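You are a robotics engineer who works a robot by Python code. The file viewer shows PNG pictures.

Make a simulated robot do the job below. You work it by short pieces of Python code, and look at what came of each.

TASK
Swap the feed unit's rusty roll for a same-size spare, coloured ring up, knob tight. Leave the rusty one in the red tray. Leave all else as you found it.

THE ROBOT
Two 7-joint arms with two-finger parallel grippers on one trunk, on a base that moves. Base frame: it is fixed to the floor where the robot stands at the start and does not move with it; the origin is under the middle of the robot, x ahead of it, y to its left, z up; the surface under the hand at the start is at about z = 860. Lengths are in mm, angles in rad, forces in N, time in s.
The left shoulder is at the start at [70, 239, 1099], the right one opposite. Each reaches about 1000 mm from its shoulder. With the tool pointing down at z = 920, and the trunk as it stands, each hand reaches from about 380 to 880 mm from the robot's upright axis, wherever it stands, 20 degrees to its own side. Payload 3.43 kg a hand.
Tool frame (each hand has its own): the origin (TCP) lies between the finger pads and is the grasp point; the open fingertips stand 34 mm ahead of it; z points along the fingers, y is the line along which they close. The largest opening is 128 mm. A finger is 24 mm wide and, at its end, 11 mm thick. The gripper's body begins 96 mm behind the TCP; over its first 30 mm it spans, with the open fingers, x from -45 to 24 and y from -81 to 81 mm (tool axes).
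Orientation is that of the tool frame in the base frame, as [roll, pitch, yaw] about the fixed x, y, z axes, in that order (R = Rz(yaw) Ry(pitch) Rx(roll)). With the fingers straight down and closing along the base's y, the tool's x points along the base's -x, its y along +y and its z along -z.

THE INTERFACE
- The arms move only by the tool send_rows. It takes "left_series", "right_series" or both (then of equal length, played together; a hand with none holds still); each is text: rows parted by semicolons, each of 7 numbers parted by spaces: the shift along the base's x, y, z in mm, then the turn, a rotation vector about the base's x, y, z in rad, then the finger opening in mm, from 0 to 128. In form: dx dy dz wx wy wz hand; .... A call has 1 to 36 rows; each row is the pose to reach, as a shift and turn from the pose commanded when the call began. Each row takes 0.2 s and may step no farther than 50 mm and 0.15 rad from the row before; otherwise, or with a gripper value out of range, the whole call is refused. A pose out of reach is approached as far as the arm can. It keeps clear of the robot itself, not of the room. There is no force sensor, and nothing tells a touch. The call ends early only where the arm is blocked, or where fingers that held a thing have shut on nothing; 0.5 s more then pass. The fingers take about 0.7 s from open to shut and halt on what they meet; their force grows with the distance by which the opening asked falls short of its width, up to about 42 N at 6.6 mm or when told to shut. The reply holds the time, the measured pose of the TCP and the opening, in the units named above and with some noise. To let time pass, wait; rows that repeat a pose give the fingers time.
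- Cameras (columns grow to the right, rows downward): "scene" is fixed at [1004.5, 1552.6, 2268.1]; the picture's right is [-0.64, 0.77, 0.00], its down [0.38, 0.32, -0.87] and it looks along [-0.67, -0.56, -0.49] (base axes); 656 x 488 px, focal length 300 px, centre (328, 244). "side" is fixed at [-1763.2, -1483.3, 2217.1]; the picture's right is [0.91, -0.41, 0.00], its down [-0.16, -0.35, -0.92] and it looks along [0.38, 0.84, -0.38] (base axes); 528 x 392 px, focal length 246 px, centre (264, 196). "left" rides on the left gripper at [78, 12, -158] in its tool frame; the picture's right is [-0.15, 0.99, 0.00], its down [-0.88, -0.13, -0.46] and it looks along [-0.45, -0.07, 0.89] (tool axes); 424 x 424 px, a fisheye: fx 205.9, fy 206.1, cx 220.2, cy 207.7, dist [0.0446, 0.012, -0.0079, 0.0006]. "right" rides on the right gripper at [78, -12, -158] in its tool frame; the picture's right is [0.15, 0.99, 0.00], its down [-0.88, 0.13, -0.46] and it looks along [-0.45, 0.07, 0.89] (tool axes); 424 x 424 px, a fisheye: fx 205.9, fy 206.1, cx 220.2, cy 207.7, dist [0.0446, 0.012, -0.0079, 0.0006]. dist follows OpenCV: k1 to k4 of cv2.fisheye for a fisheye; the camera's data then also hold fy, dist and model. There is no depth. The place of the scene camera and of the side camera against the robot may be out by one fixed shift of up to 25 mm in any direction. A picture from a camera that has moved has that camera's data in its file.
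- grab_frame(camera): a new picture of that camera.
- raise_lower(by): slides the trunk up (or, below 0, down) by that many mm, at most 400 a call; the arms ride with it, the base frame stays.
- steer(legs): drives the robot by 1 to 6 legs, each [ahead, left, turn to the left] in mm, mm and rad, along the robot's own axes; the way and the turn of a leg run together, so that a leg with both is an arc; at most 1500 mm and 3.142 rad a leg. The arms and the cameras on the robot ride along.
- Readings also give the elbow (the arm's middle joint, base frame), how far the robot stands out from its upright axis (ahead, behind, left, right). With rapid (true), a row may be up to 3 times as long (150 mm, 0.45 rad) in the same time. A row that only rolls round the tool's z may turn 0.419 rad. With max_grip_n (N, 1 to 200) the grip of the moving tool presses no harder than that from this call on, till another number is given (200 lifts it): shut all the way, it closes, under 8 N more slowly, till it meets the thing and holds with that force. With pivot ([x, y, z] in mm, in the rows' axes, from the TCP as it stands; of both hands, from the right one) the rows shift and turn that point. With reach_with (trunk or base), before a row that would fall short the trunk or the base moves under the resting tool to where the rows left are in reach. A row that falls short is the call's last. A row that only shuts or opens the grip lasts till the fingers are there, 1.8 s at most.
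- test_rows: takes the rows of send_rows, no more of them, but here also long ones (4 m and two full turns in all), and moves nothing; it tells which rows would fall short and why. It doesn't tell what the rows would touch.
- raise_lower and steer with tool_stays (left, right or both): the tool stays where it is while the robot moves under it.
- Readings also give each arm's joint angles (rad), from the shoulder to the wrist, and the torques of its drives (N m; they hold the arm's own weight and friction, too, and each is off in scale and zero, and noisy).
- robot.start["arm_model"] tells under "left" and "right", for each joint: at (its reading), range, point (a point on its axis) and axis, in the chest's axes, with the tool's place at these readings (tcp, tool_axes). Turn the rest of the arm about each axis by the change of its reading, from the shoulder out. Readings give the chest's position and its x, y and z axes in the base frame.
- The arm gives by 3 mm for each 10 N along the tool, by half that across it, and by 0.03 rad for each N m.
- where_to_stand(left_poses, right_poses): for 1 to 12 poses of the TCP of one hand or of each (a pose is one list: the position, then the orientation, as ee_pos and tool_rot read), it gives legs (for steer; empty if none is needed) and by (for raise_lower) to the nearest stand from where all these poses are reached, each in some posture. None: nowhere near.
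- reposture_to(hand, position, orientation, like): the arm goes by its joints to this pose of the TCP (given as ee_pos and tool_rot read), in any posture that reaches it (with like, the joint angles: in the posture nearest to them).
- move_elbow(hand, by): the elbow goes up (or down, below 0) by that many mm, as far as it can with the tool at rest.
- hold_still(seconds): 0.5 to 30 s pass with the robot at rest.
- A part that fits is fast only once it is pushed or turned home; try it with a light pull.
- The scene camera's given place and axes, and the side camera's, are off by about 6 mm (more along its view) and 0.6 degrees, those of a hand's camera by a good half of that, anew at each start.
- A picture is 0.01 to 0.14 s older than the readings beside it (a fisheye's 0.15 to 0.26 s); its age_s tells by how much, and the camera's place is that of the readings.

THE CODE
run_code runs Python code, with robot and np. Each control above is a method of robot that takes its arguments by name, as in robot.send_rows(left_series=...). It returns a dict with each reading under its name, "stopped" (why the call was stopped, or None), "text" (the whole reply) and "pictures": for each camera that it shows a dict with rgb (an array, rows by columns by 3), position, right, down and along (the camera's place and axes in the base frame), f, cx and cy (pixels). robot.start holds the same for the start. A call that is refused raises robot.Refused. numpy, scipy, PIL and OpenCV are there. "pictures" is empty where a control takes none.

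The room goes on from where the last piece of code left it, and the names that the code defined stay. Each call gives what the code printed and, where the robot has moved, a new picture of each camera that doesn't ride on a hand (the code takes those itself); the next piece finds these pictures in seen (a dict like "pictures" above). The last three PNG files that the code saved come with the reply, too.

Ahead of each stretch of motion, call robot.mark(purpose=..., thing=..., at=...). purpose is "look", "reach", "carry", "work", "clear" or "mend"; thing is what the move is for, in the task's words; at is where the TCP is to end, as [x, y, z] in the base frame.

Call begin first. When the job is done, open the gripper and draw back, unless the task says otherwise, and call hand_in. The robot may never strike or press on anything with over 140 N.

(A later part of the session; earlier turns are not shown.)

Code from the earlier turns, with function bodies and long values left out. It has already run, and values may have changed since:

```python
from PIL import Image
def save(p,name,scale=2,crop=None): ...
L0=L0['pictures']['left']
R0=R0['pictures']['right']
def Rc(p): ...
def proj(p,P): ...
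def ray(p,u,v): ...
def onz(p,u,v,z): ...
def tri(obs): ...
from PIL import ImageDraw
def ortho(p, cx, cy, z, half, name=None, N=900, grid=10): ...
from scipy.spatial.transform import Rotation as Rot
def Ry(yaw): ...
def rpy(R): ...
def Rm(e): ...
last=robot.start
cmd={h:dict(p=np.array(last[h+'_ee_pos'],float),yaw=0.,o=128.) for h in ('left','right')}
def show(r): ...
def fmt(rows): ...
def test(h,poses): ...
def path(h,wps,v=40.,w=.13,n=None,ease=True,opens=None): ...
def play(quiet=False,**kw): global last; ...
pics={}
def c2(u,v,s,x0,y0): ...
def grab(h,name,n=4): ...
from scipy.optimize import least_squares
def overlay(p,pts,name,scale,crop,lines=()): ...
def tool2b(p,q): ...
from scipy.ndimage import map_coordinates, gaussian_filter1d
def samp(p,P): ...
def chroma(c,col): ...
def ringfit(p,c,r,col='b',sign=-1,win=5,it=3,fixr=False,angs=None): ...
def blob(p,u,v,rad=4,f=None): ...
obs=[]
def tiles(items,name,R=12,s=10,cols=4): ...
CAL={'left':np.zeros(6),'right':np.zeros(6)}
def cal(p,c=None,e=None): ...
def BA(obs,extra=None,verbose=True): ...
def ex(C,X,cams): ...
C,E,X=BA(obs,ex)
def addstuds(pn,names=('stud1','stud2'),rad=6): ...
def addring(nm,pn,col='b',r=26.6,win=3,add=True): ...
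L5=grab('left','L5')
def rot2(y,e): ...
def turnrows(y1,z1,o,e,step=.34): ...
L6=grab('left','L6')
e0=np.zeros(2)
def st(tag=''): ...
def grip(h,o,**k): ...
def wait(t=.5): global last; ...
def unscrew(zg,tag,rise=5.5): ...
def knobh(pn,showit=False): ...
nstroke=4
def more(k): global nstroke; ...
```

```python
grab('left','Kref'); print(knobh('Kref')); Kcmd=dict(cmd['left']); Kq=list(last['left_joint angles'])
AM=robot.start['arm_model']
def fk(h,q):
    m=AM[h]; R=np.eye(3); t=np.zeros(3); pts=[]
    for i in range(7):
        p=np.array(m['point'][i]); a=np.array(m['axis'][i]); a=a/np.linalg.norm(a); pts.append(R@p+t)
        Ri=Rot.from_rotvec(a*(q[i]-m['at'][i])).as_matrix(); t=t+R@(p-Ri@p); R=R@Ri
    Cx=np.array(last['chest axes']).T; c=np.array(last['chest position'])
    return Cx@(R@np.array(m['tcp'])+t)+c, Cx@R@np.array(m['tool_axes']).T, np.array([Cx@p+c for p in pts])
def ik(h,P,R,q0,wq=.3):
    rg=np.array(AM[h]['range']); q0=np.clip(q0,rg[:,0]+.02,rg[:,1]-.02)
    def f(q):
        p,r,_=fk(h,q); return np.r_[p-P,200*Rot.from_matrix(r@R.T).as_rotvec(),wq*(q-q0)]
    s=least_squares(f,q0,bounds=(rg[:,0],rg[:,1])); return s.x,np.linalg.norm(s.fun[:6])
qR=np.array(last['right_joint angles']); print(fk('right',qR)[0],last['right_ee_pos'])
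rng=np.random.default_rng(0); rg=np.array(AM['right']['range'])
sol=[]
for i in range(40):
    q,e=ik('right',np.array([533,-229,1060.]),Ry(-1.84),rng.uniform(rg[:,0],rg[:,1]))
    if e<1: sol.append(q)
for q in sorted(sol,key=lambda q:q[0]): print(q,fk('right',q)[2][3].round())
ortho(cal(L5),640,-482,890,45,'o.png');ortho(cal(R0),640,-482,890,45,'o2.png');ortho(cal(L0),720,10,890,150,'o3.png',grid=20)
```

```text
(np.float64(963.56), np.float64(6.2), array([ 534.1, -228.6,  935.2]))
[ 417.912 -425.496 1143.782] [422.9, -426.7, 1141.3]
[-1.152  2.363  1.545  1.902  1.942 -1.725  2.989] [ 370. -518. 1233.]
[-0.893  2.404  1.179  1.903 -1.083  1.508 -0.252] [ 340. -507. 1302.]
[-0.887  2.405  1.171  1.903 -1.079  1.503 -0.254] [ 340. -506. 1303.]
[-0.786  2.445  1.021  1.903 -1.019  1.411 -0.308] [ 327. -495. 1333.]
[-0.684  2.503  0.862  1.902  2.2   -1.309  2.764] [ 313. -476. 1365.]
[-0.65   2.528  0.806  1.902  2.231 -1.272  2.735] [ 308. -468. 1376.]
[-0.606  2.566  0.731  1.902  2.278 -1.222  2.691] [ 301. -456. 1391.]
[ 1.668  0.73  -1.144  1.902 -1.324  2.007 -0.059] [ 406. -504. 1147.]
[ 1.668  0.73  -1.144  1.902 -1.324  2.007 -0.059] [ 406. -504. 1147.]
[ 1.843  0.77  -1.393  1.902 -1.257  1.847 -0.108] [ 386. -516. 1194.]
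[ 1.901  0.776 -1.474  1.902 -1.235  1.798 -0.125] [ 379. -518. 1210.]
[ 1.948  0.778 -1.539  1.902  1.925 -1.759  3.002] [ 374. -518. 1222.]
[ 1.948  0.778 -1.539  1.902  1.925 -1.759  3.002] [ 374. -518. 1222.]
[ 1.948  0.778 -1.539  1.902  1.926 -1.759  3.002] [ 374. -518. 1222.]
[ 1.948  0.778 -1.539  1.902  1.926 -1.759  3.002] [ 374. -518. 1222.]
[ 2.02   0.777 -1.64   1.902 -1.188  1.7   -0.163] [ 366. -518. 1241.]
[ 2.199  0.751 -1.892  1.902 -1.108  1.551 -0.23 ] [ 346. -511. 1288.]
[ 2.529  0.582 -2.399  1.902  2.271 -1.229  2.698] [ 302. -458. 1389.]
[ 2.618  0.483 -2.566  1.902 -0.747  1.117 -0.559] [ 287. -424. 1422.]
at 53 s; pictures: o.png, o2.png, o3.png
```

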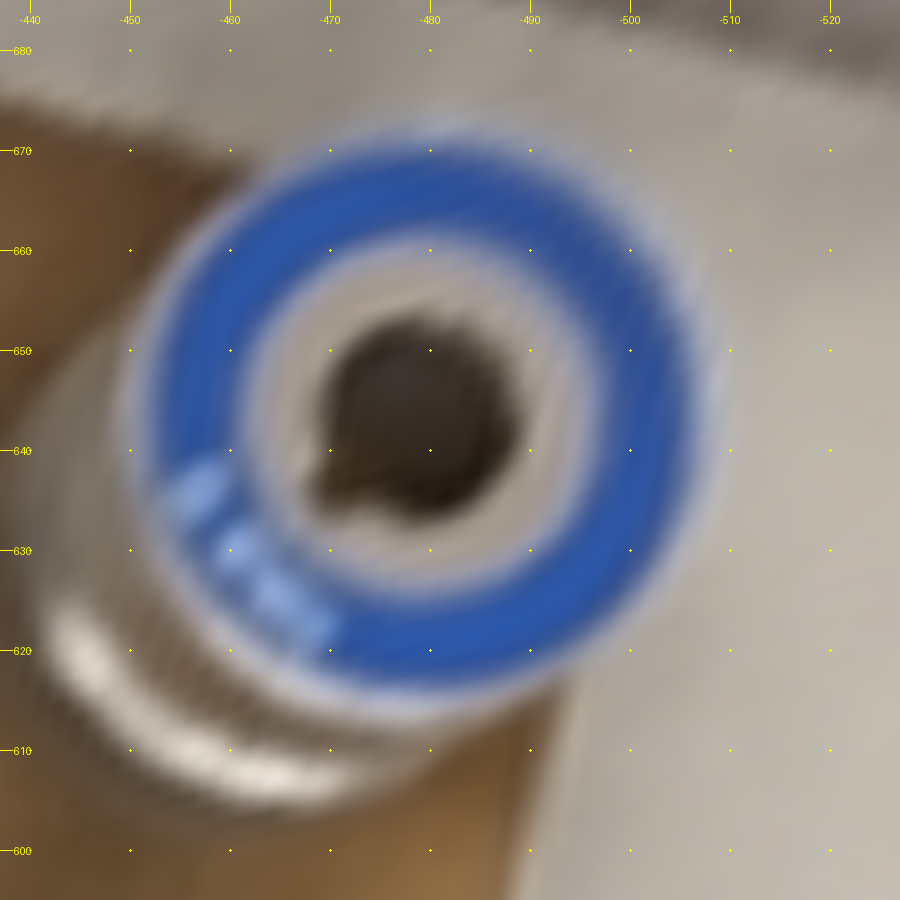

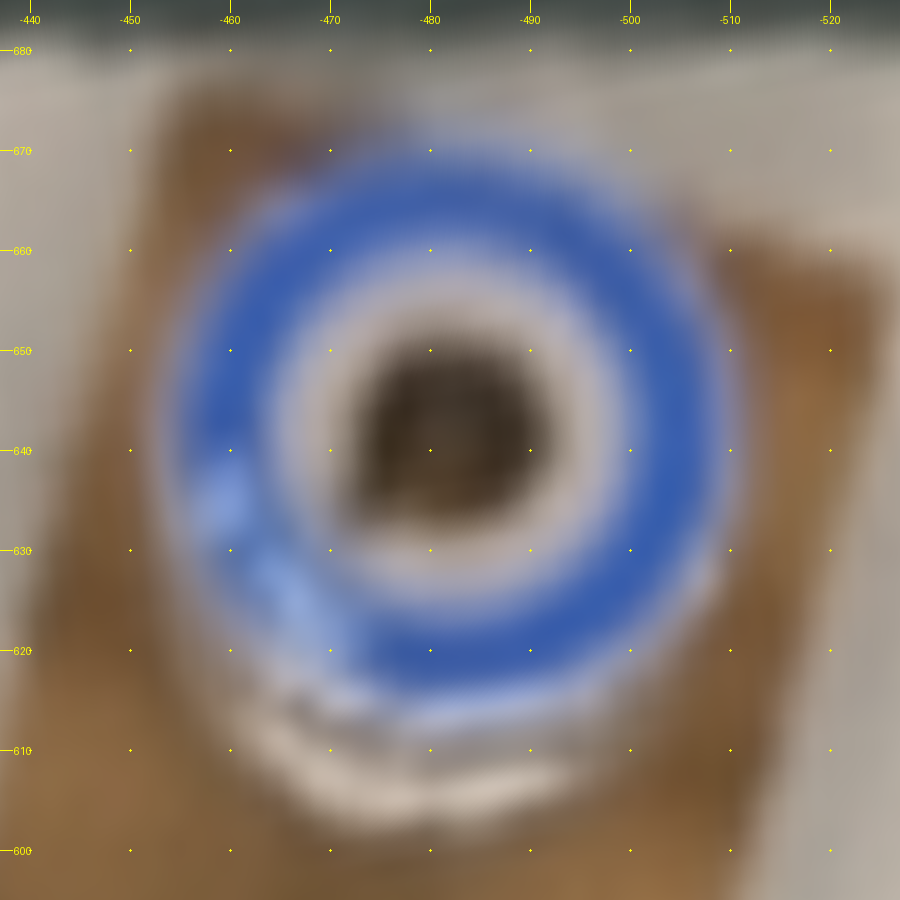

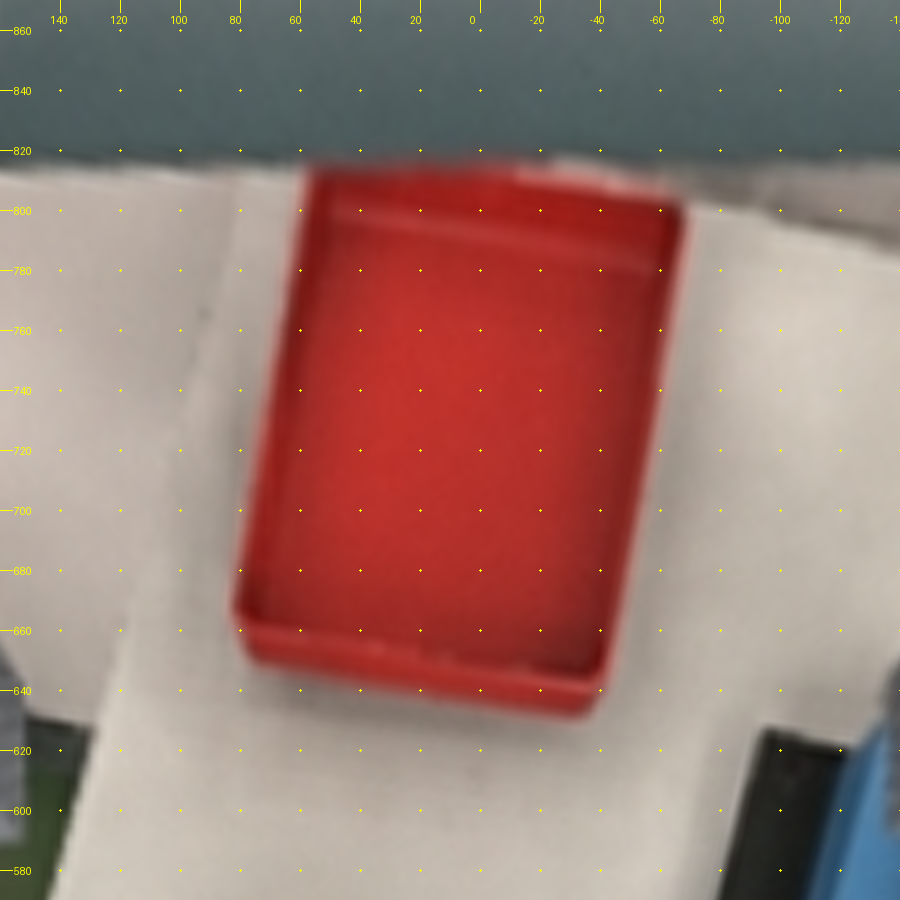

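```python
nW=np.array([np.cos(-.268),np.sin(-.268)])
def w(p,u,v,z):
    P=onz(cal(p),*c2(u,v,2.4,0,0),z); return P.round(),round(P[:2]@nW)
print('floor/wall',w(L0,665,448,0),w(L0,820,476,0),w(L0,1010,508,0),w(R0,905,606,0),w(R0,1010,655,0),w(R0,388,366,0))
print('table edge',w(L0,140,562,860),w(L0,250,583,860),w(L0,440,610,860),w(L6,905,300,860),w(L6,890,570,860),w(L5,72,503,860),w(L5,290,628,860))
print('spare',X['blue'][:2]@nW,'tray',np.array([720,8])@nW)
save(L5,'l.png',8,(30,70,130,235))
```

```text
floor/wall (array([1008.,  345.,    0.]), 880) (array([1166.,  877.,    0.]), 892) (array([1439., 1925.,    0.]), 878) (array([1266., 1286.,    0.]), 881) (array([1566., 2458.,    0.]), 859) (array([ 670., -779.,    0.]), 852)
table edge (array([ 703., -566.,  860.]), 828) (array([ 752., -384.,  860.]), 827) (array([ 817., -136.,  860.]), 824) (array([ 777., -271.,  860.]), 821) (array([ 729., -479.,  860.]), 830) (array([ 689., -590.,  860.]), 821) (array([ 753., -375.,  860.]), 825)
spare 746.0232930904373 tray 692.1793236648354
at 53 s; pictures: l.png
```

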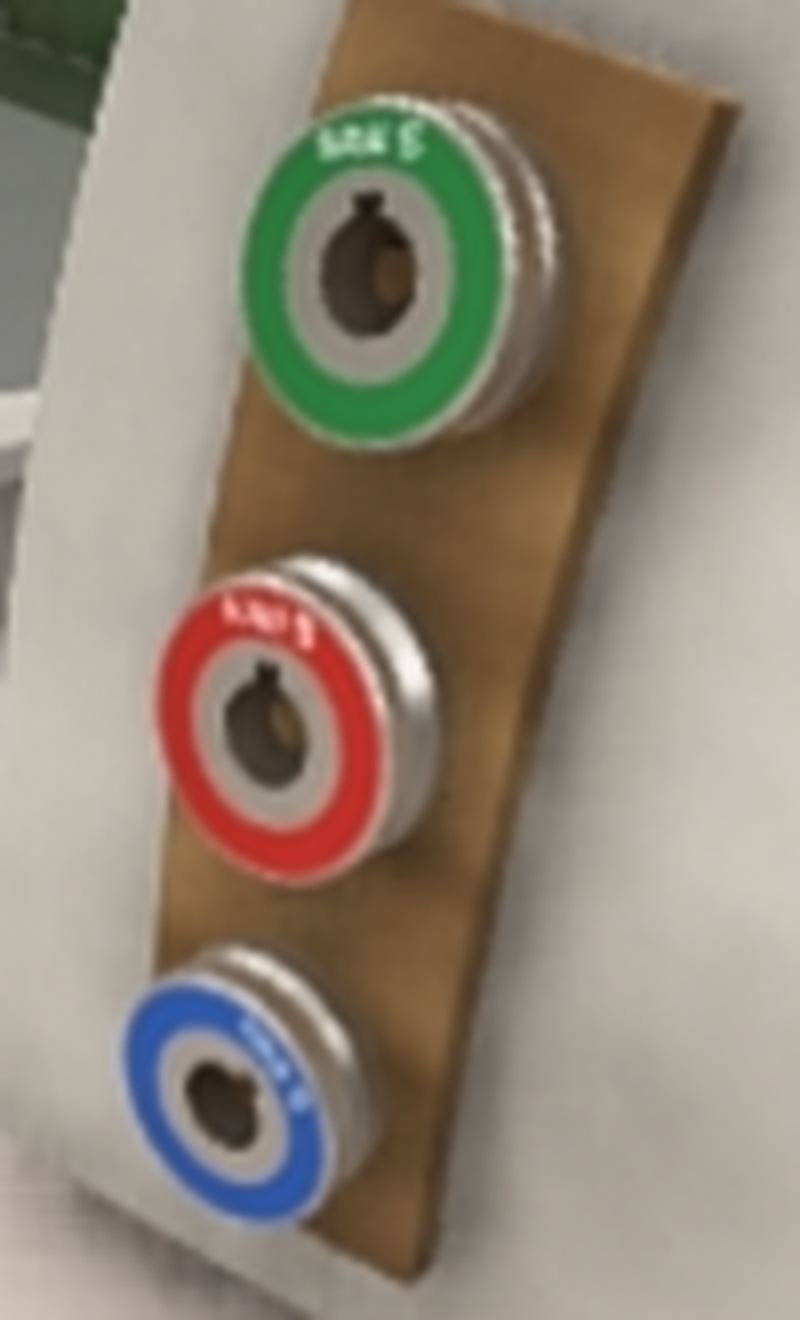

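```python
c=cmd['left']; x,y=c['p'][:2]
rows=[[x,y,z,4.477,0] for z in(987,994,1003,1018)]
keep=dict(c); cmd['left']=dict(p=np.array([x,y,1018.]),yaw=4.477,o=0)
rows+=list(path('left',[(x-4,y+15,1045,4.477,0),(x-15,y+70,1060,4.477,0),(470,130,1060,4.477,0)],v=45)); cmd['left']=keep
t=robot.test_rows(left_series=fmt([list(np.array(r[:3])-keep['p'])+[0,0,0,0] for r in rows]))['text']; print(t)
if t.startswith('every'):
    robot.mark(purpose='carry',thing='knob',at=[470,130,1060])
    play(left=rows); p=grab('left','Lpark'); save(p,'l.png',2.4)
```

```text
every row is in reach
left [ 468.2  131.5 1062.1] yaw -1.804 zax [-0.     0.002 -1.   ] open 30.0 
   q [2.416, 0.539, -2.063, 2.066, -0.93, 1.283, 2.585] 
   tq [17.62, -1.89, 4.98, -5.57, 0.0, 0.34, 0.31] elbow [333.8, 437.3, 1374.2]
right [ 422.9 -426.9 1141.2] yaw 0.001 zax [-0.005  0.004 -1.   ] open 83.5 
   q [-0.11, 2.149, 0.475, 1.965, -0.911, 1.623, -2.557] 
   tq [9.23, 17.88, 8.56, -5.8, 0.22, -0.11, 0.05] elbow [128.2, -591.4, 1339.3]
clock 56.0 stopped None chest [3.0, -0.0, 1099.5]
at 56 s; pictures: scene, side, l.png
```

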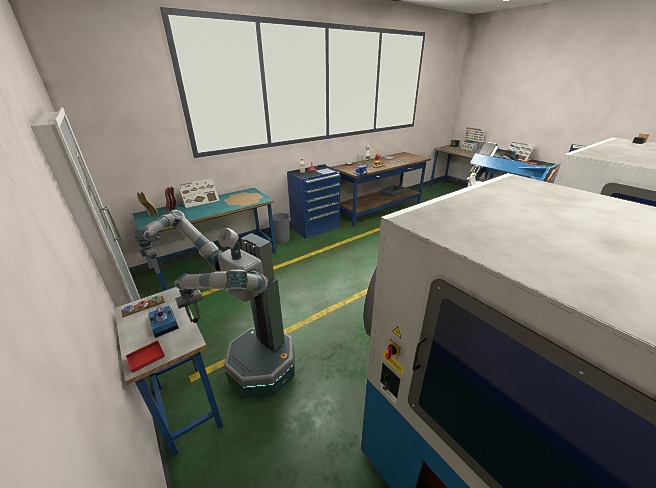

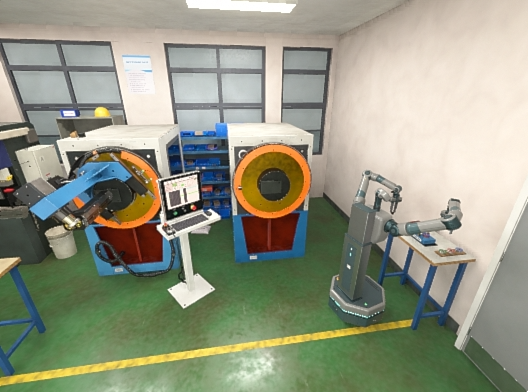

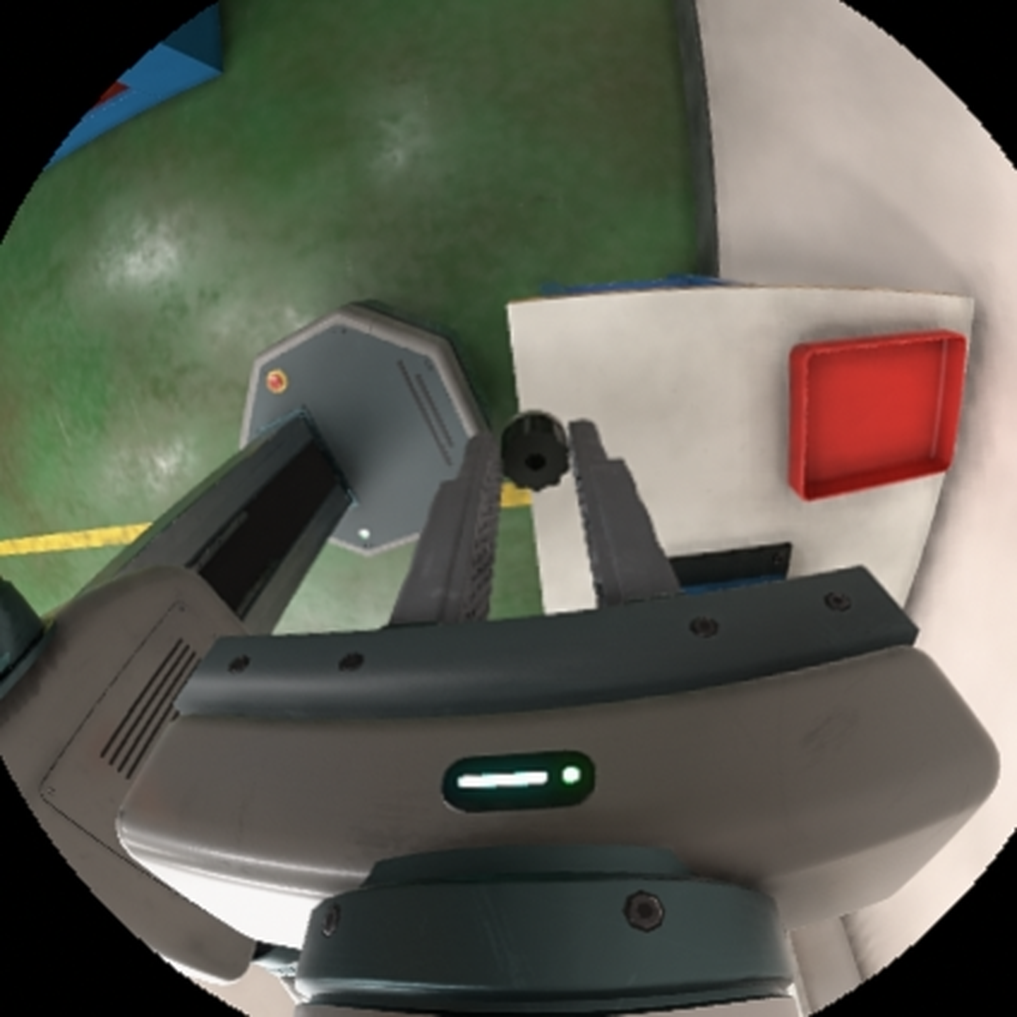

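```python
qR=np.array(last['right_joint angles'])
qT,e=ik('right',np.array([533,-229,1060.]),Ry(-1.84),np.array([2.02,0.777,-1.64,1.902,-1.188,1.7,-0.163]));print(qT,e)
for k in np.linspace(0,1,11):
    p,R,pts=fk('right',qR+(qT-qR)*k); print(p.round(),R[:,2],pts[3].round())
q=qT
for P,y in[((533,-229,952),-1.84),((715,5,1000),-1.75),((715,5,900),-1.75),((641,-481,1000),-2.45),((641,-481,908),-2.45)]:
    q,e=ik('right',np.array(P,float),Ry(y),q);print(P,q,round(e,2),fk('right',q)[2][3].round())
Lp=pics['Lpark']
print('tray rim corners',tri([(cal(Lp),*c2(808,497,2.4,0,0)),(cal(L0),*proj(cal(L0),[642,-40,890]))]),tri([(cal(Lp),*c2(951,470,2.4,0,0)),(cal(L0),*proj(cal(L0),[802,-68,890]))]))
ortho(cal(Lp),720,10,895,150,'o3.png',grid=20)
```

```text
[ 2.02   0.782 -1.64   1.9   -1.188  1.702 -0.169] 4.359564365857333e-06
[ 418. -424. 1144.] [-0.001  0.002 -1.   ] [ 125. -588. 1342.]
[ 399. -472. 1126.] [ 0.043  0.11  -0.993] [  81. -621. 1293.]
[ 389. -497. 1094.] [ 0.075  0.227 -0.971] [  60. -646. 1234.]
[ 394. -498. 1058.] [ 0.086  0.34  -0.936] [  63. -661. 1174.]
[ 413. -477. 1026.] [ 0.071  0.433 -0.899] [  90. -666. 1122.]
[ 439. -440. 1005.] [ 0.032  0.489 -0.871] [ 136. -662. 1086.]
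[ 468. -391.  998.] [-0.02   0.499 -0.867] [ 193. -648. 1072.]
[ 492. -338. 1003.] [-0.067  0.453 -0.889] [ 253. -626. 1083.]
[ 510. -290. 1016.] [-0.087  0.35  -0.933] [ 306. -596. 1117.]
[ 523. -252. 1035.] [-0.066  0.195 -0.979] [ 346. -559. 1171.]
[ 533. -229. 1060.] [-0.  0. -1.] [ 364. -517. 1240.]
(533, -229, 952) [ 1.865  0.815 -1.715  2.008 -1.358  1.551 -0.125] 0.0 [ 374. -528. 1188.]
(715, 5, 1000) [ 1.822  0.085 -1.668  1.006 -1.319  1.642 -0.474] 0.0 [ 486. -242. 1204.]
(715, 5, 900) [ 1.699  0.108 -1.721  1.083 -1.394  1.511 -0.432] 0.0 [ 496. -252. 1150.]
(641, -481, 1000) [ 1.91   0.981 -1.746  1.372 -1.408  1.714 -0.306] 0.0 [ 321. -576. 1183.]
(641, -481, 908) [ 1.78   1.013 -1.782  1.432 -1.457  1.553 -0.285] 0.0 [ 319. -584. 1146.]
tray rim corners (array([649.165, -41.531, 882.251]), [3.27, 3.27]) (array([805.739, -68.498, 888.042]), [1.64, 1.64])
at 56 s; pictures: o3.png
```

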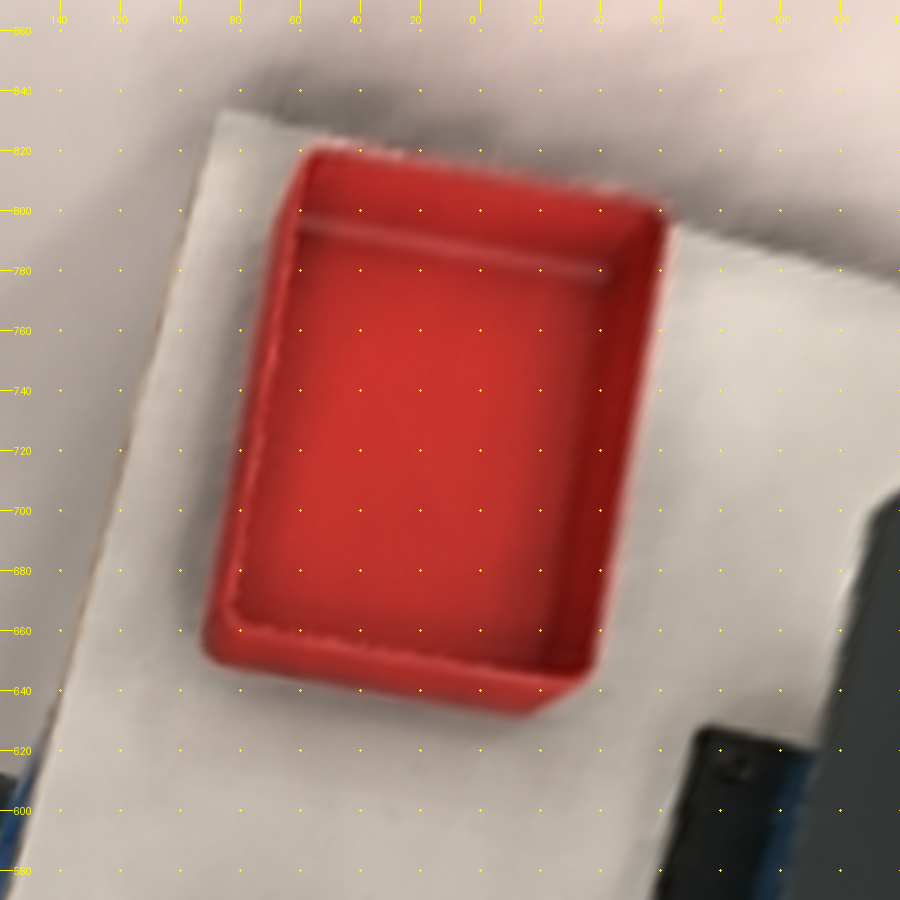

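```python
PT=np.array([528,-240,1075.]); qT,e=ik('right',PT,Ry(-1.84),qT)
robot.mark(purpose='reach',thing='rusty roll',at=list(PT))
try:
    last=robot.reposture_to(hand='right',position=list(PT),orientation=list(rpy(Ry(-1.84))),like=list(qT)); show(last)
    cmd['right']=dict(p=PT.copy(),yaw=-1.84,o=84.)
    R2=grab('right','R2'); save(R2,'r.png',7,(150,110,290,240)); save(R2,'r2.png',2.4)
except robot.Refused as e: print(e)
```

```text
left [ 468.7  132.  1062. ] yaw -1.804 zax [ 0.001  0.002 -1.   ] open 30.0 
   q [2.431, 0.536, -2.077, 2.068, -0.92, 1.274, 2.578] 
   tq [17.27, -1.27, 5.1, -5.52, -0.06, 0.23, 0.29] elbow [329.1, 434.1, 1377.6]
right [ 527.3 -239.8 1074.9] yaw -1.841 zax [-0.004  0.002 -1.   ] open 83.5 
   q [2.004, 0.805, -1.559, 1.906, -1.173, 1.77, -0.157] 
   tq [20.19, -4.07, 9.39, -4.24, 0.18, -0.16, 0.05] elbow [359.1, -527.3, 1235.7]
clock 62.4 stopped None chest [4.2, -0.7, 1098.7]
at 62 s; pictures: scene, side, r.png, r2.png
```

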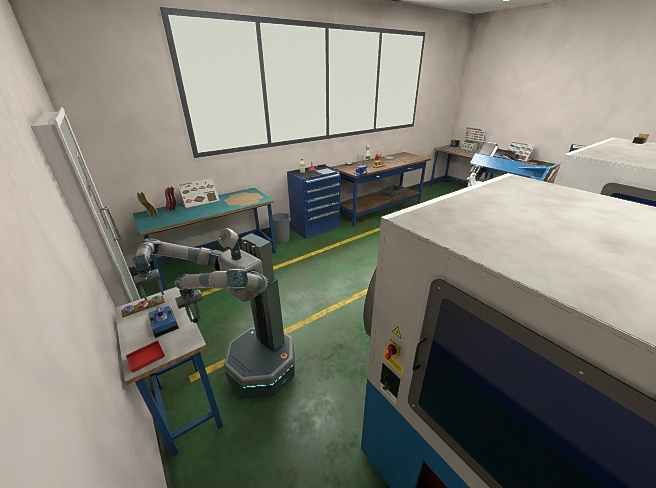

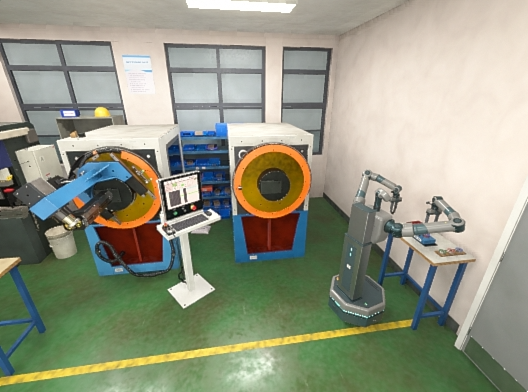

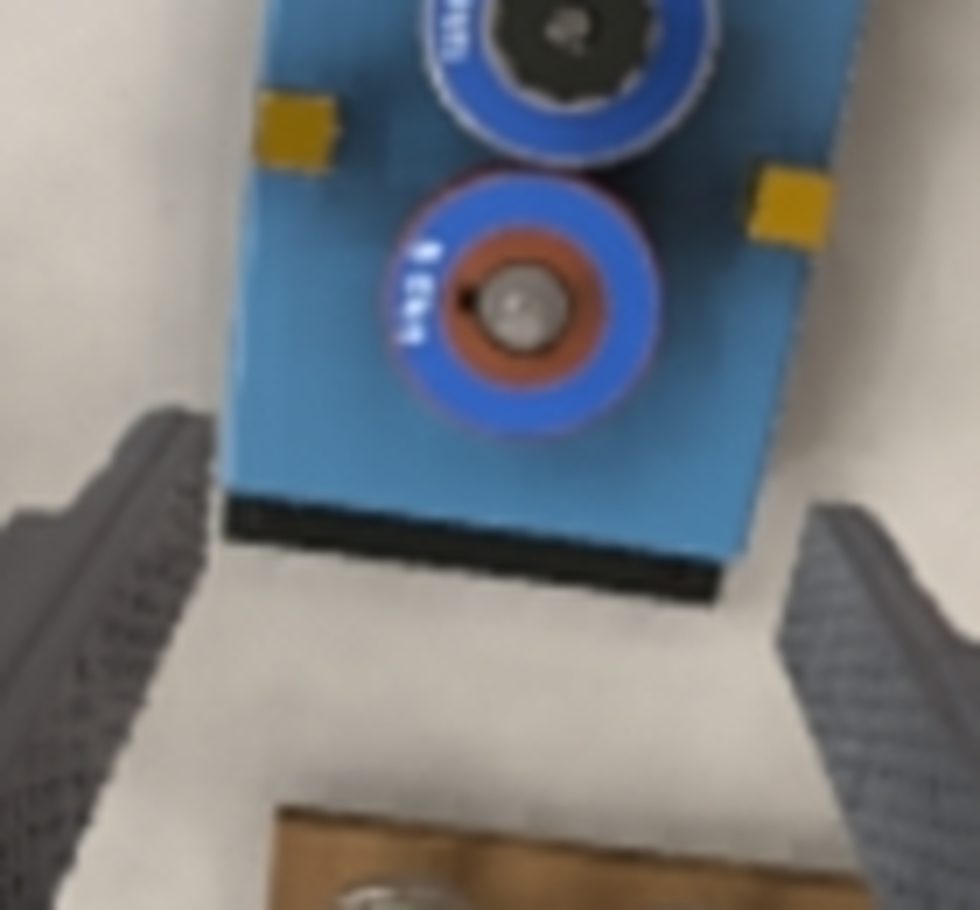

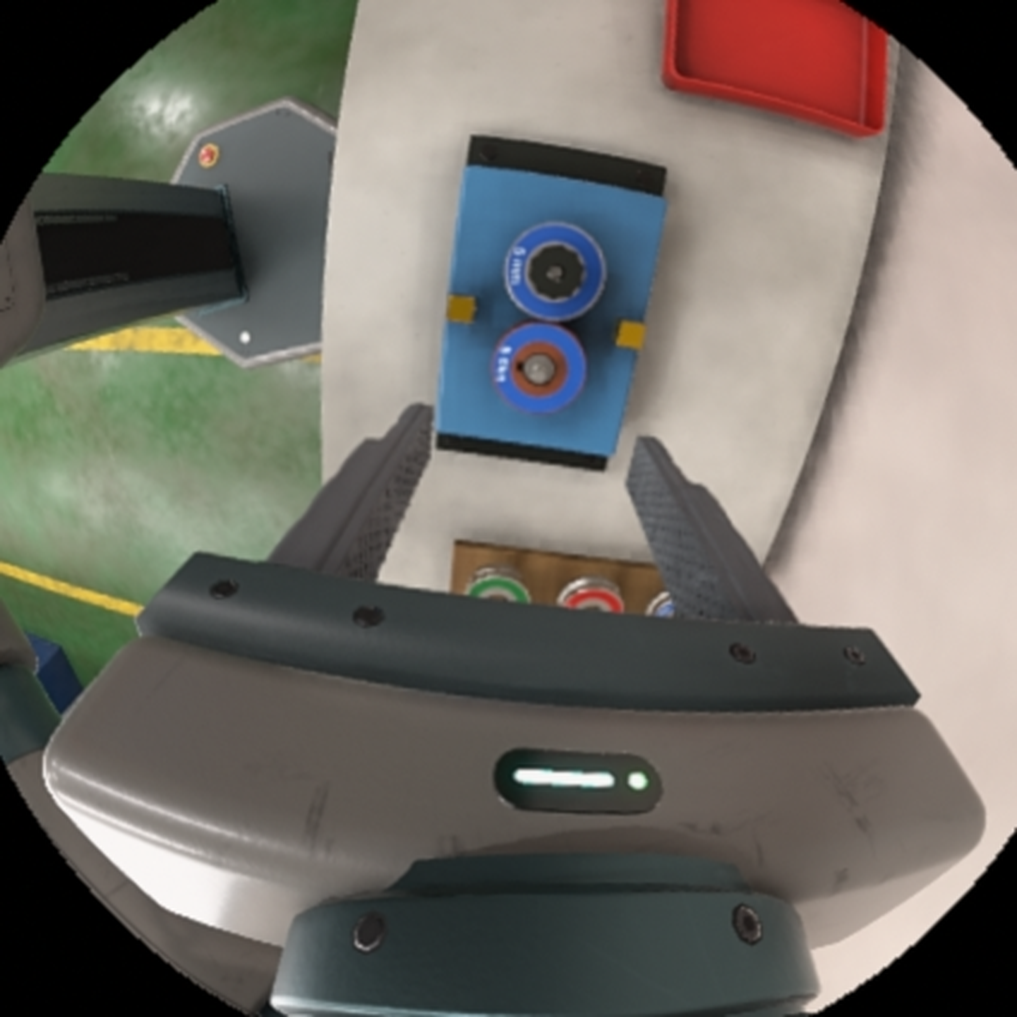

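```python
R2=grab('right','R2')
addring('roll1','R2',win=5);addring('roll2','R2',win=5)
for pn in('L6','L14b','Kref'): addring('roll2',pn); addstuds(pn,('stud2',))
for nm,col in(('green','g'),('red','r'),('blue','b')): addring(nm,'L5',col,win=5)
cand=[('pa','R2',c2(222,541,7,150,110)),('pb','R2',c2(471,135,2.4,0,0)),('pc','R2',c2(667,167,2.4,0,0)),('g1','R2',c2(296,131,7,150,110)),
('ba','R2',c2(226,489,7,150,110)),('ba','L2',c2(74,405,7,150,130)),('ba','L1',c2(271,259,4,100,80)),('ba','L0',c2(93,155,8,80,125)),
('bd','R2',c2(744,562,7,150,110)),('bd','L2',c2(625,690,7,150,130)),('bd','L5',c2(52,497,7,150,130)),('bd','L0',c2(136,563,8,80,125)),
('led','R2',blob(R2,*c2(244,337,2.4,0,0))),('led','Lpark',blob(Lp,*c2(364,534,2.4,0,0))),('led','L6',blob(L6,*c2(269,460,2.4,0,0))),('g1','L5',c2(858,198,7,150,130))]
tiles(cand,'t.png')
obs+=[(a,b,np.array(c)) for a,b,c in cand]
import inspect
def BA(obs,extra=None,verbose=True):
    names=sorted({o[0] for o in obs}); pn=sorted({o[1] for o in obs})
    names=[n for n in names if len({o[1] for o in obs if o[0]==n})>1]; obs=[o for o in obs if o[0] in names]
    X0=np.array([tri([(cal(pics[p]),*uv) for n,p,uv in obs if n==nm])[0] for nm in names])
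    def unpack(x): return {'left':x[:6],'right':x[6:12]},dict(zip(pn,x[12:12+6*len(pn)].reshape(-1,6))),dict(zip(names,x[12+6*len(pn):].reshape(-1,3)))
    def res(x):
        C,E,X=unpack(x); cams={p:cal(pics[p],C[pics[p]['hand']],E[p]) for p in pn}
        r=[(proj(cams[p],X[n])-uv)/.3 for n,p,uv in obs]
        r+=[C[h]/np.array([2.5]*3+[.005]*3) for h in C]+[E[p]/np.array([.6]*3+[.0025]*3) for p in pn]
        if extra: r+=extra(C,X,cams)
        return np.concatenate(r)
    x0=np.r_[CAL['left'],CAL['right'],np.zeros(6*len(pn)),X0.ravel()]
    s=least_squares(res,x0,x_scale='jac',loss='soft_l1',f_scale=2); C,E,X=unpack(s.x); sd=unpack(np.sqrt(np.diag(np.linalg.inv(s.jac.T@s.jac))))
    print('cost',s.cost,'n',len(obs))
    for h in C: print(h,C[h][:3],C[h][3:]*1e3,'sd',sd[0][h][:3],sd[0][h][3:]*1e3)
    for n in names: print(n,X[n],sd[2][n])
    rr=s.fun[:2*len(obs)].reshape(-1,2)*.3
    print([(o[0],o[1],r.round(1)) for o,r in zip(obs,rr) if np.hypot(*r)>.6])
    return C,E,X
def ex2(C,X,cams): return ex(C,X,cams)+[(X['stud1'][:2]-[532.7,-228.9])/.4]
C,E,X=BA(obs,ex2); CAL.update(C)
ortho(cal(R2,None,E['R2']),*X['roll1'],40,'o.png')
```

```text
roll1 R2 [ 530.95  -229.406  935.211] 26.57 80
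roll2 R2 [ 546.462 -172.452  935.219] 26.41 85
roll2 L6 [ 548.819 -171.819  935.219] 26.71 86
stud2 L6 [ 548.884 -171.898  952.45 ]
roll2 L14b [ 549.287 -171.82   935.219] 26.67 86
stud2 L14b [ 549.368 -171.693  952.45 ]
roll2 Kref [ 549.765 -171.825  935.219] 26.64 86
stud2 Kref [ 549.867 -171.835  952.45 ]
green L5 [ 477.141 -435.597  890.14 ] 26.51 83
red L5 [ 559.792 -457.226  890.139] 26.33 84
blue L5 [ 642.909 -478.889  890.146] 26.29 79
cost 38.7783139183285 n 76
left [ 0.298 -2.125 -1.763] [ 3.629 -4.354 -1.866] sd [0.565 0.526 1.999] [1.75  1.748 2.62 ]
right [-4.57  -1.159  1.947] [ 0.716 -0.569 -3.187] sd [0.939 0.887 2.002] [2.052 2.112 2.84 ]
ba [ 456.318 -269.963  905.021] [0.477 0.83  2.775]
bd [ 579.992 -303.623  904.193] [0.627 0.715 2.519]
blue [ 638.361 -480.832  891.581] [1.069 1.126 2.369]
g1 [ 490.552 -186.578  931.072] [0.374 0.392 2.245]
green [ 474.    -436.363  891.566] [0.633 0.795 2.361]
led [ -86.615 -203.713  251.909] [3.461 1.818 5.899]
pa [ 442.459 -297.949  861.598] [0.496 0.608 2.388]
pb [504.893 -66.66  863.241] [0.597 0.669 2.496]
pc [ 638.788 -103.331  863.563] [0.946 0.67  2.83 ]
red [ 556.115 -458.765  891.562] [0.77  0.888 2.364]
roll1 [ 532.877 -228.38   935.862] [0.317 0.376 2.294]
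roll2 [ 548.442 -171.796  935.87 ] [0.347 0.367 2.292]
stud1 [ 532.8   -228.546  953.005] [0.279 0.326 2.239]
stud2 [ 548.507 -171.86   953.026] [0.346 0.363 2.24 ]
[]
at 62 s; pictures: t.png, o.png
```

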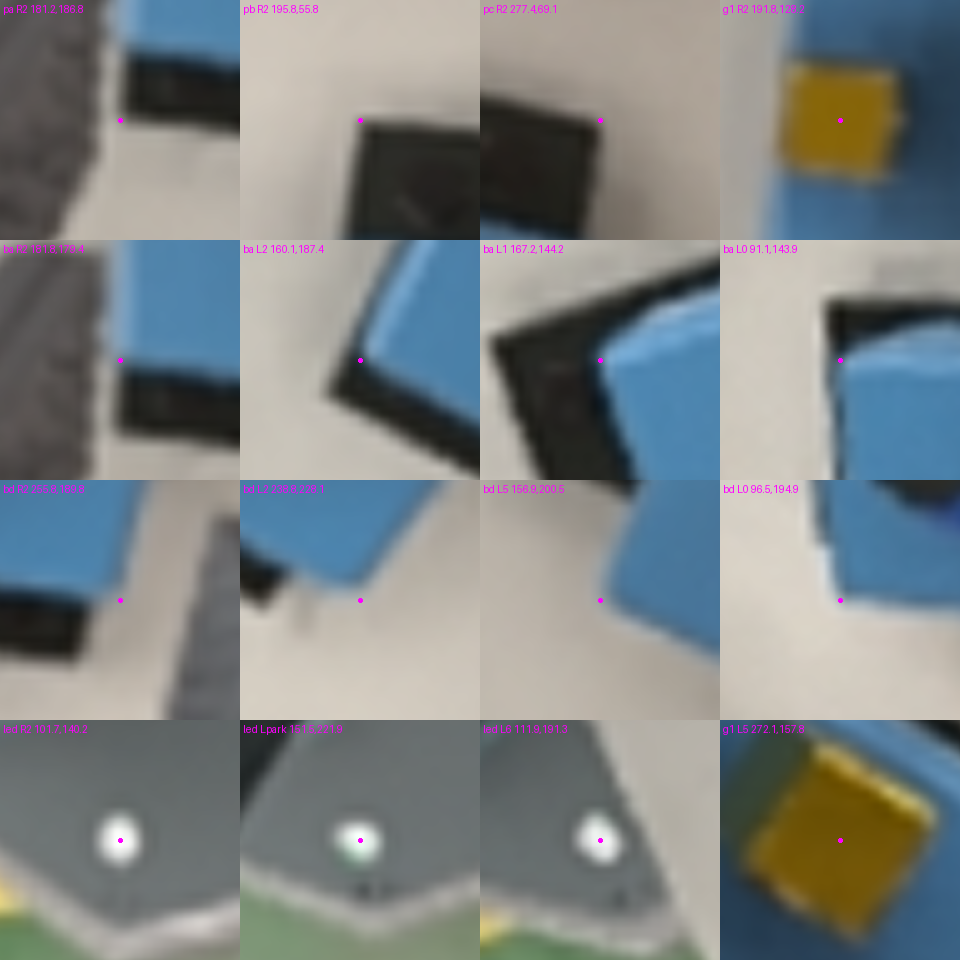

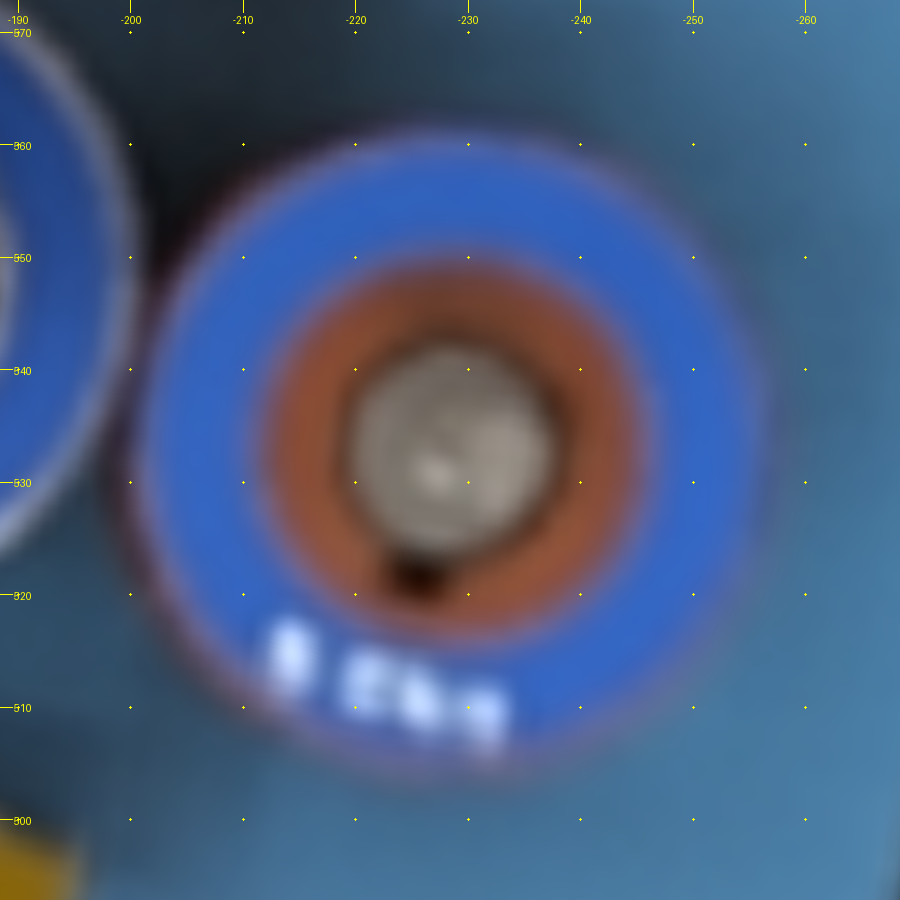

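```python
def circ(c,r,z=None,a0=0,a1=360):
    a=np.radians(np.linspace(a0,a1,60)); return [np.array([c[0]+r*np.cos(t),c[1]+r*np.sin(t),c[2] if z is None else z]) for t in a]
def sideview(q,c,r,name,z0,z1):
    d=np.array(q['position'])-c; a0=np.arctan2(d[1],d[0]); a=a0+np.linspace(-1.2,1.2,700); z=np.linspace(z1,z0,int((z1-z0)*12))
    A,Z=np.meshgrid(a,z); im=samp(q,np.stack([c[0]+r*np.cos(A),c[1]+r*np.sin(A),Z],-1)).clip(0,255).astype(np.uint8)
    I=Image.fromarray(im); dr=ImageDraw.Draw(I)
    for k in range(0,40,5): i=(z1-(c[2]-k))*12; dr.line([(0,i),(40,i)],fill='yellow'); dr.line([(345,i),(355,i)],fill='yellow'); dr.text((44,i-5),str(k),fill='yellow')
    I.save(name)
q=cal(L5); c,r,n=ringfit(q,X['red'],26.4,'r'); sideview(q,c,28.3,'a.png',855,900)
c,r,n=ringfit(q,X['green'],26.4,'g'); sideview(q,c,28.3,'b.png',855,900)
q=cal(L0); c,r,n=ringfit(q,X['roll1'],26.4,'b',win=3); sideview(q,c,28.3,'c.png',895,945)
```

```text
at 62 s; pictures: a.png, b.png, c.png
```

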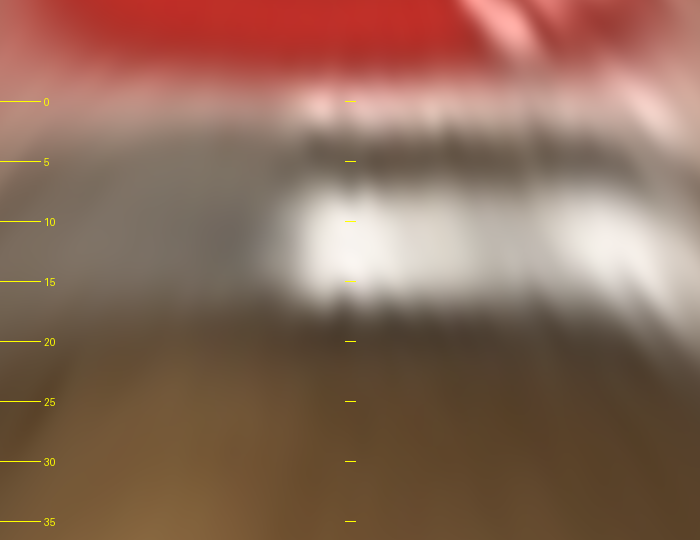

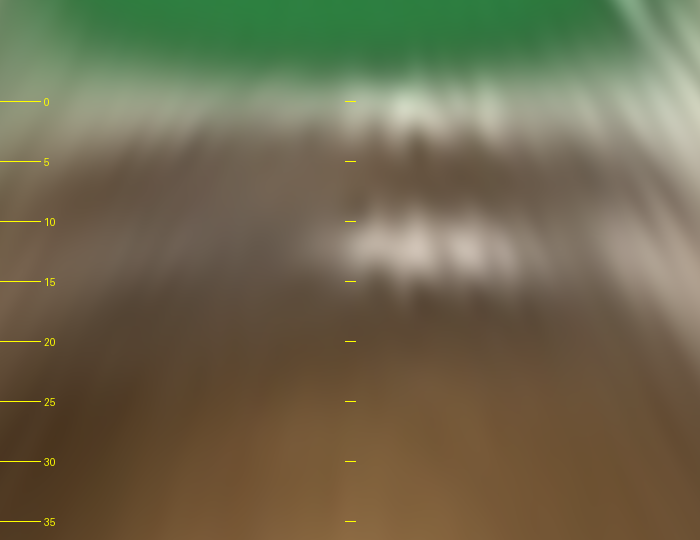

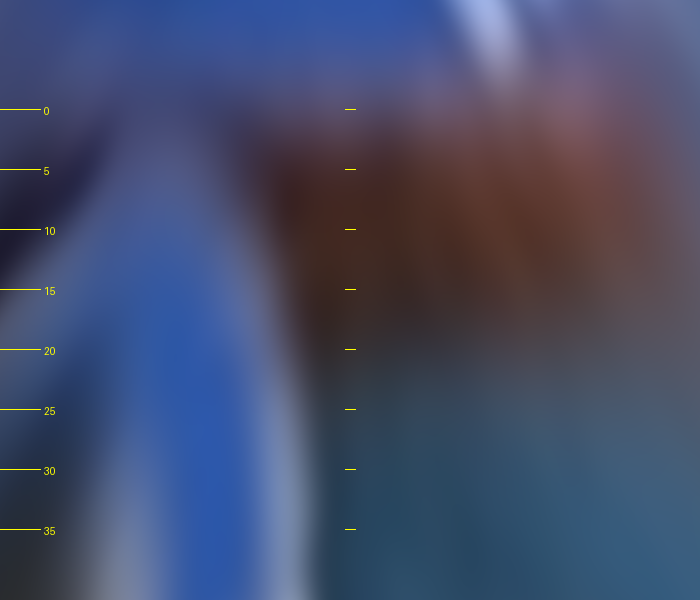

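```python
def sr(tag=''):
    r=last;R=Rm(r['right_tool_rot']);print(tag,'cmd',cmd['right']['p'],'%.3f'%cmd['right']['yaw'],'| at',r['right_ee_pos'],'yaw %.3f'%np.arctan2(-R[0,1],R[1,1]),R[:2,2],'open',r['right_opening'],'tq',r['right_joint torques'],r['clock'])
robot.mark(purpose='reach',thing='rusty roll',at=[533,-228.7,955])
rows=[[529,-238,1060,-1.84,82],[532,-232,1030,-1.84,78],[533.3,-228.8,1000,-1.84,74],[533.3,-228.8,977,-1.84,74],[533.3,-228.8,962,-1.84,74],[533.3,-228.8,955,-1.84,74]]
play(right=rows,quiet=True); sr()
import time; time.sleep(.3)
R3=grab('right','R3'); addring('roll1','R3');addring('roll2','R3'); addstuds('R3',('stud2',))
o=R3['open']/2
overlay(cal(R3),[tool2b(R3,(0,0,z)) for z in(2,19)],'r.png',7,(150,130,290,260),[[tool2b(R3,q) for q in[(12,s*o,-30),(12,s*o,34),(-12,s*o,34),(-12,s*o,-30)]] for s in(1,-1)])
```

```text
cmd [ 533.3 -228.8  955. ] -1.840 | at [534.7, -229.3, 955.2] yaw -1.841 [-0.002  0.001] open 73.6 tq [21.14, -3.13, 10.57, -2.38, 0.38, -0.26, -0.09] 64.0
roll1 R3 [ 531.517 -228.121  935.862] 27.19 63
roll2 R3 [ 547.011 -171.774  935.87 ] 26.84 87
stud2 R3 [ 547.138 -171.695  953.026]
at 64 s; pictures: scene, side, r.png
```

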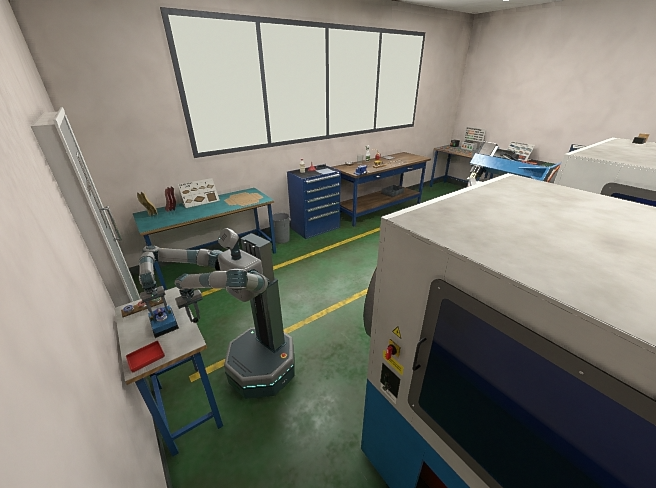

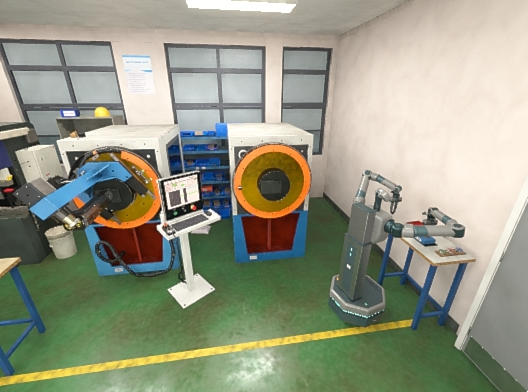

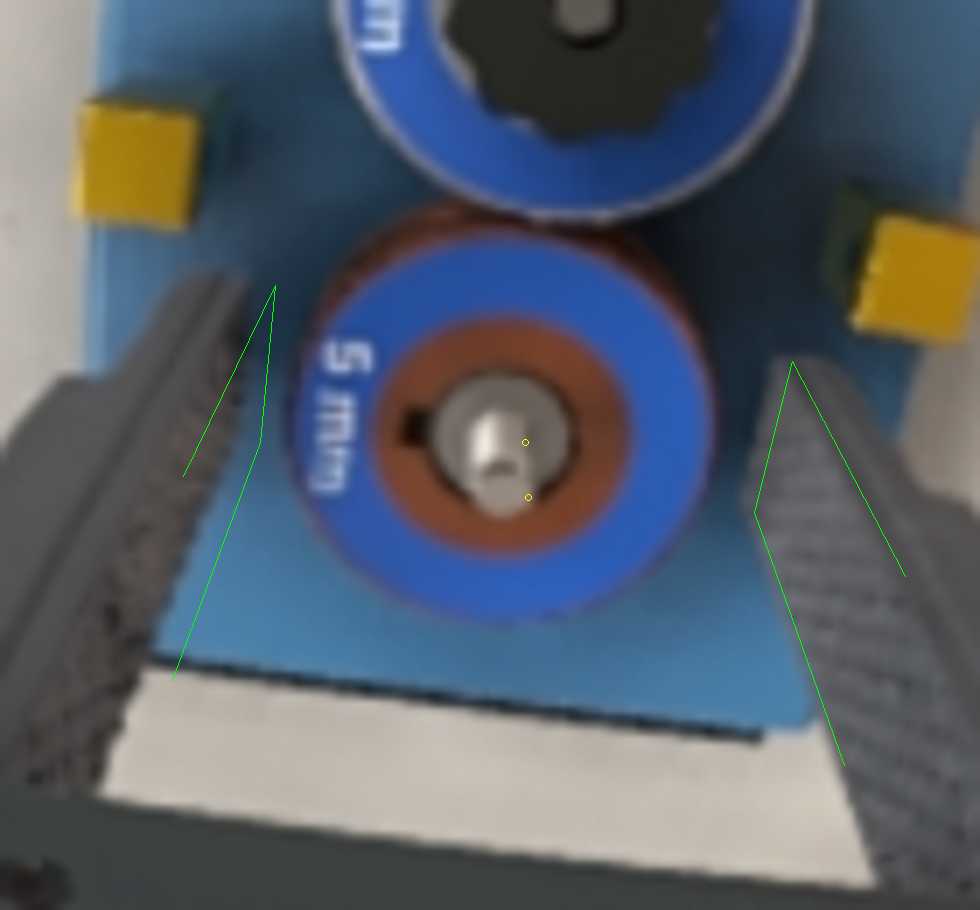

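```python
play(right=[[532.0,-228.4,955,-1.84,0]],quiet=True); sr('grip')
if last['right_opening']>60: wait(); sr('grip')
time.sleep(.3)
R4=grab('right','R4'); addring('roll1','R4',add=False);addring('roll2','R4'); addstuds('R4',('stud2',))
Rcmd=dict(cmd['right'])
save(R4,'r.png',7,(150,130,290,260)); ortho(cal(R4),*X['roll1'],40,'o.png')
```

```text
grip cmd [ 532.  -228.4  955. ] -1.840 | at [533.2, -228.4, 954.4] yaw -1.841 [-0.002  0.001] open 55.8 tq [20.97, -1.8, 11.2, -2.94, 0.69, 0.07, -0.02] 65.0
roll1 R4 [ 531.779 -228.392  935.862] 27.44 54
roll2 R4 [ 547.544 -171.976  935.87 ] 26.98 84
stud2 R4 [ 547.72  -171.936  953.026]
at 65 s; pictures: scene, side, r.png, o.png
```

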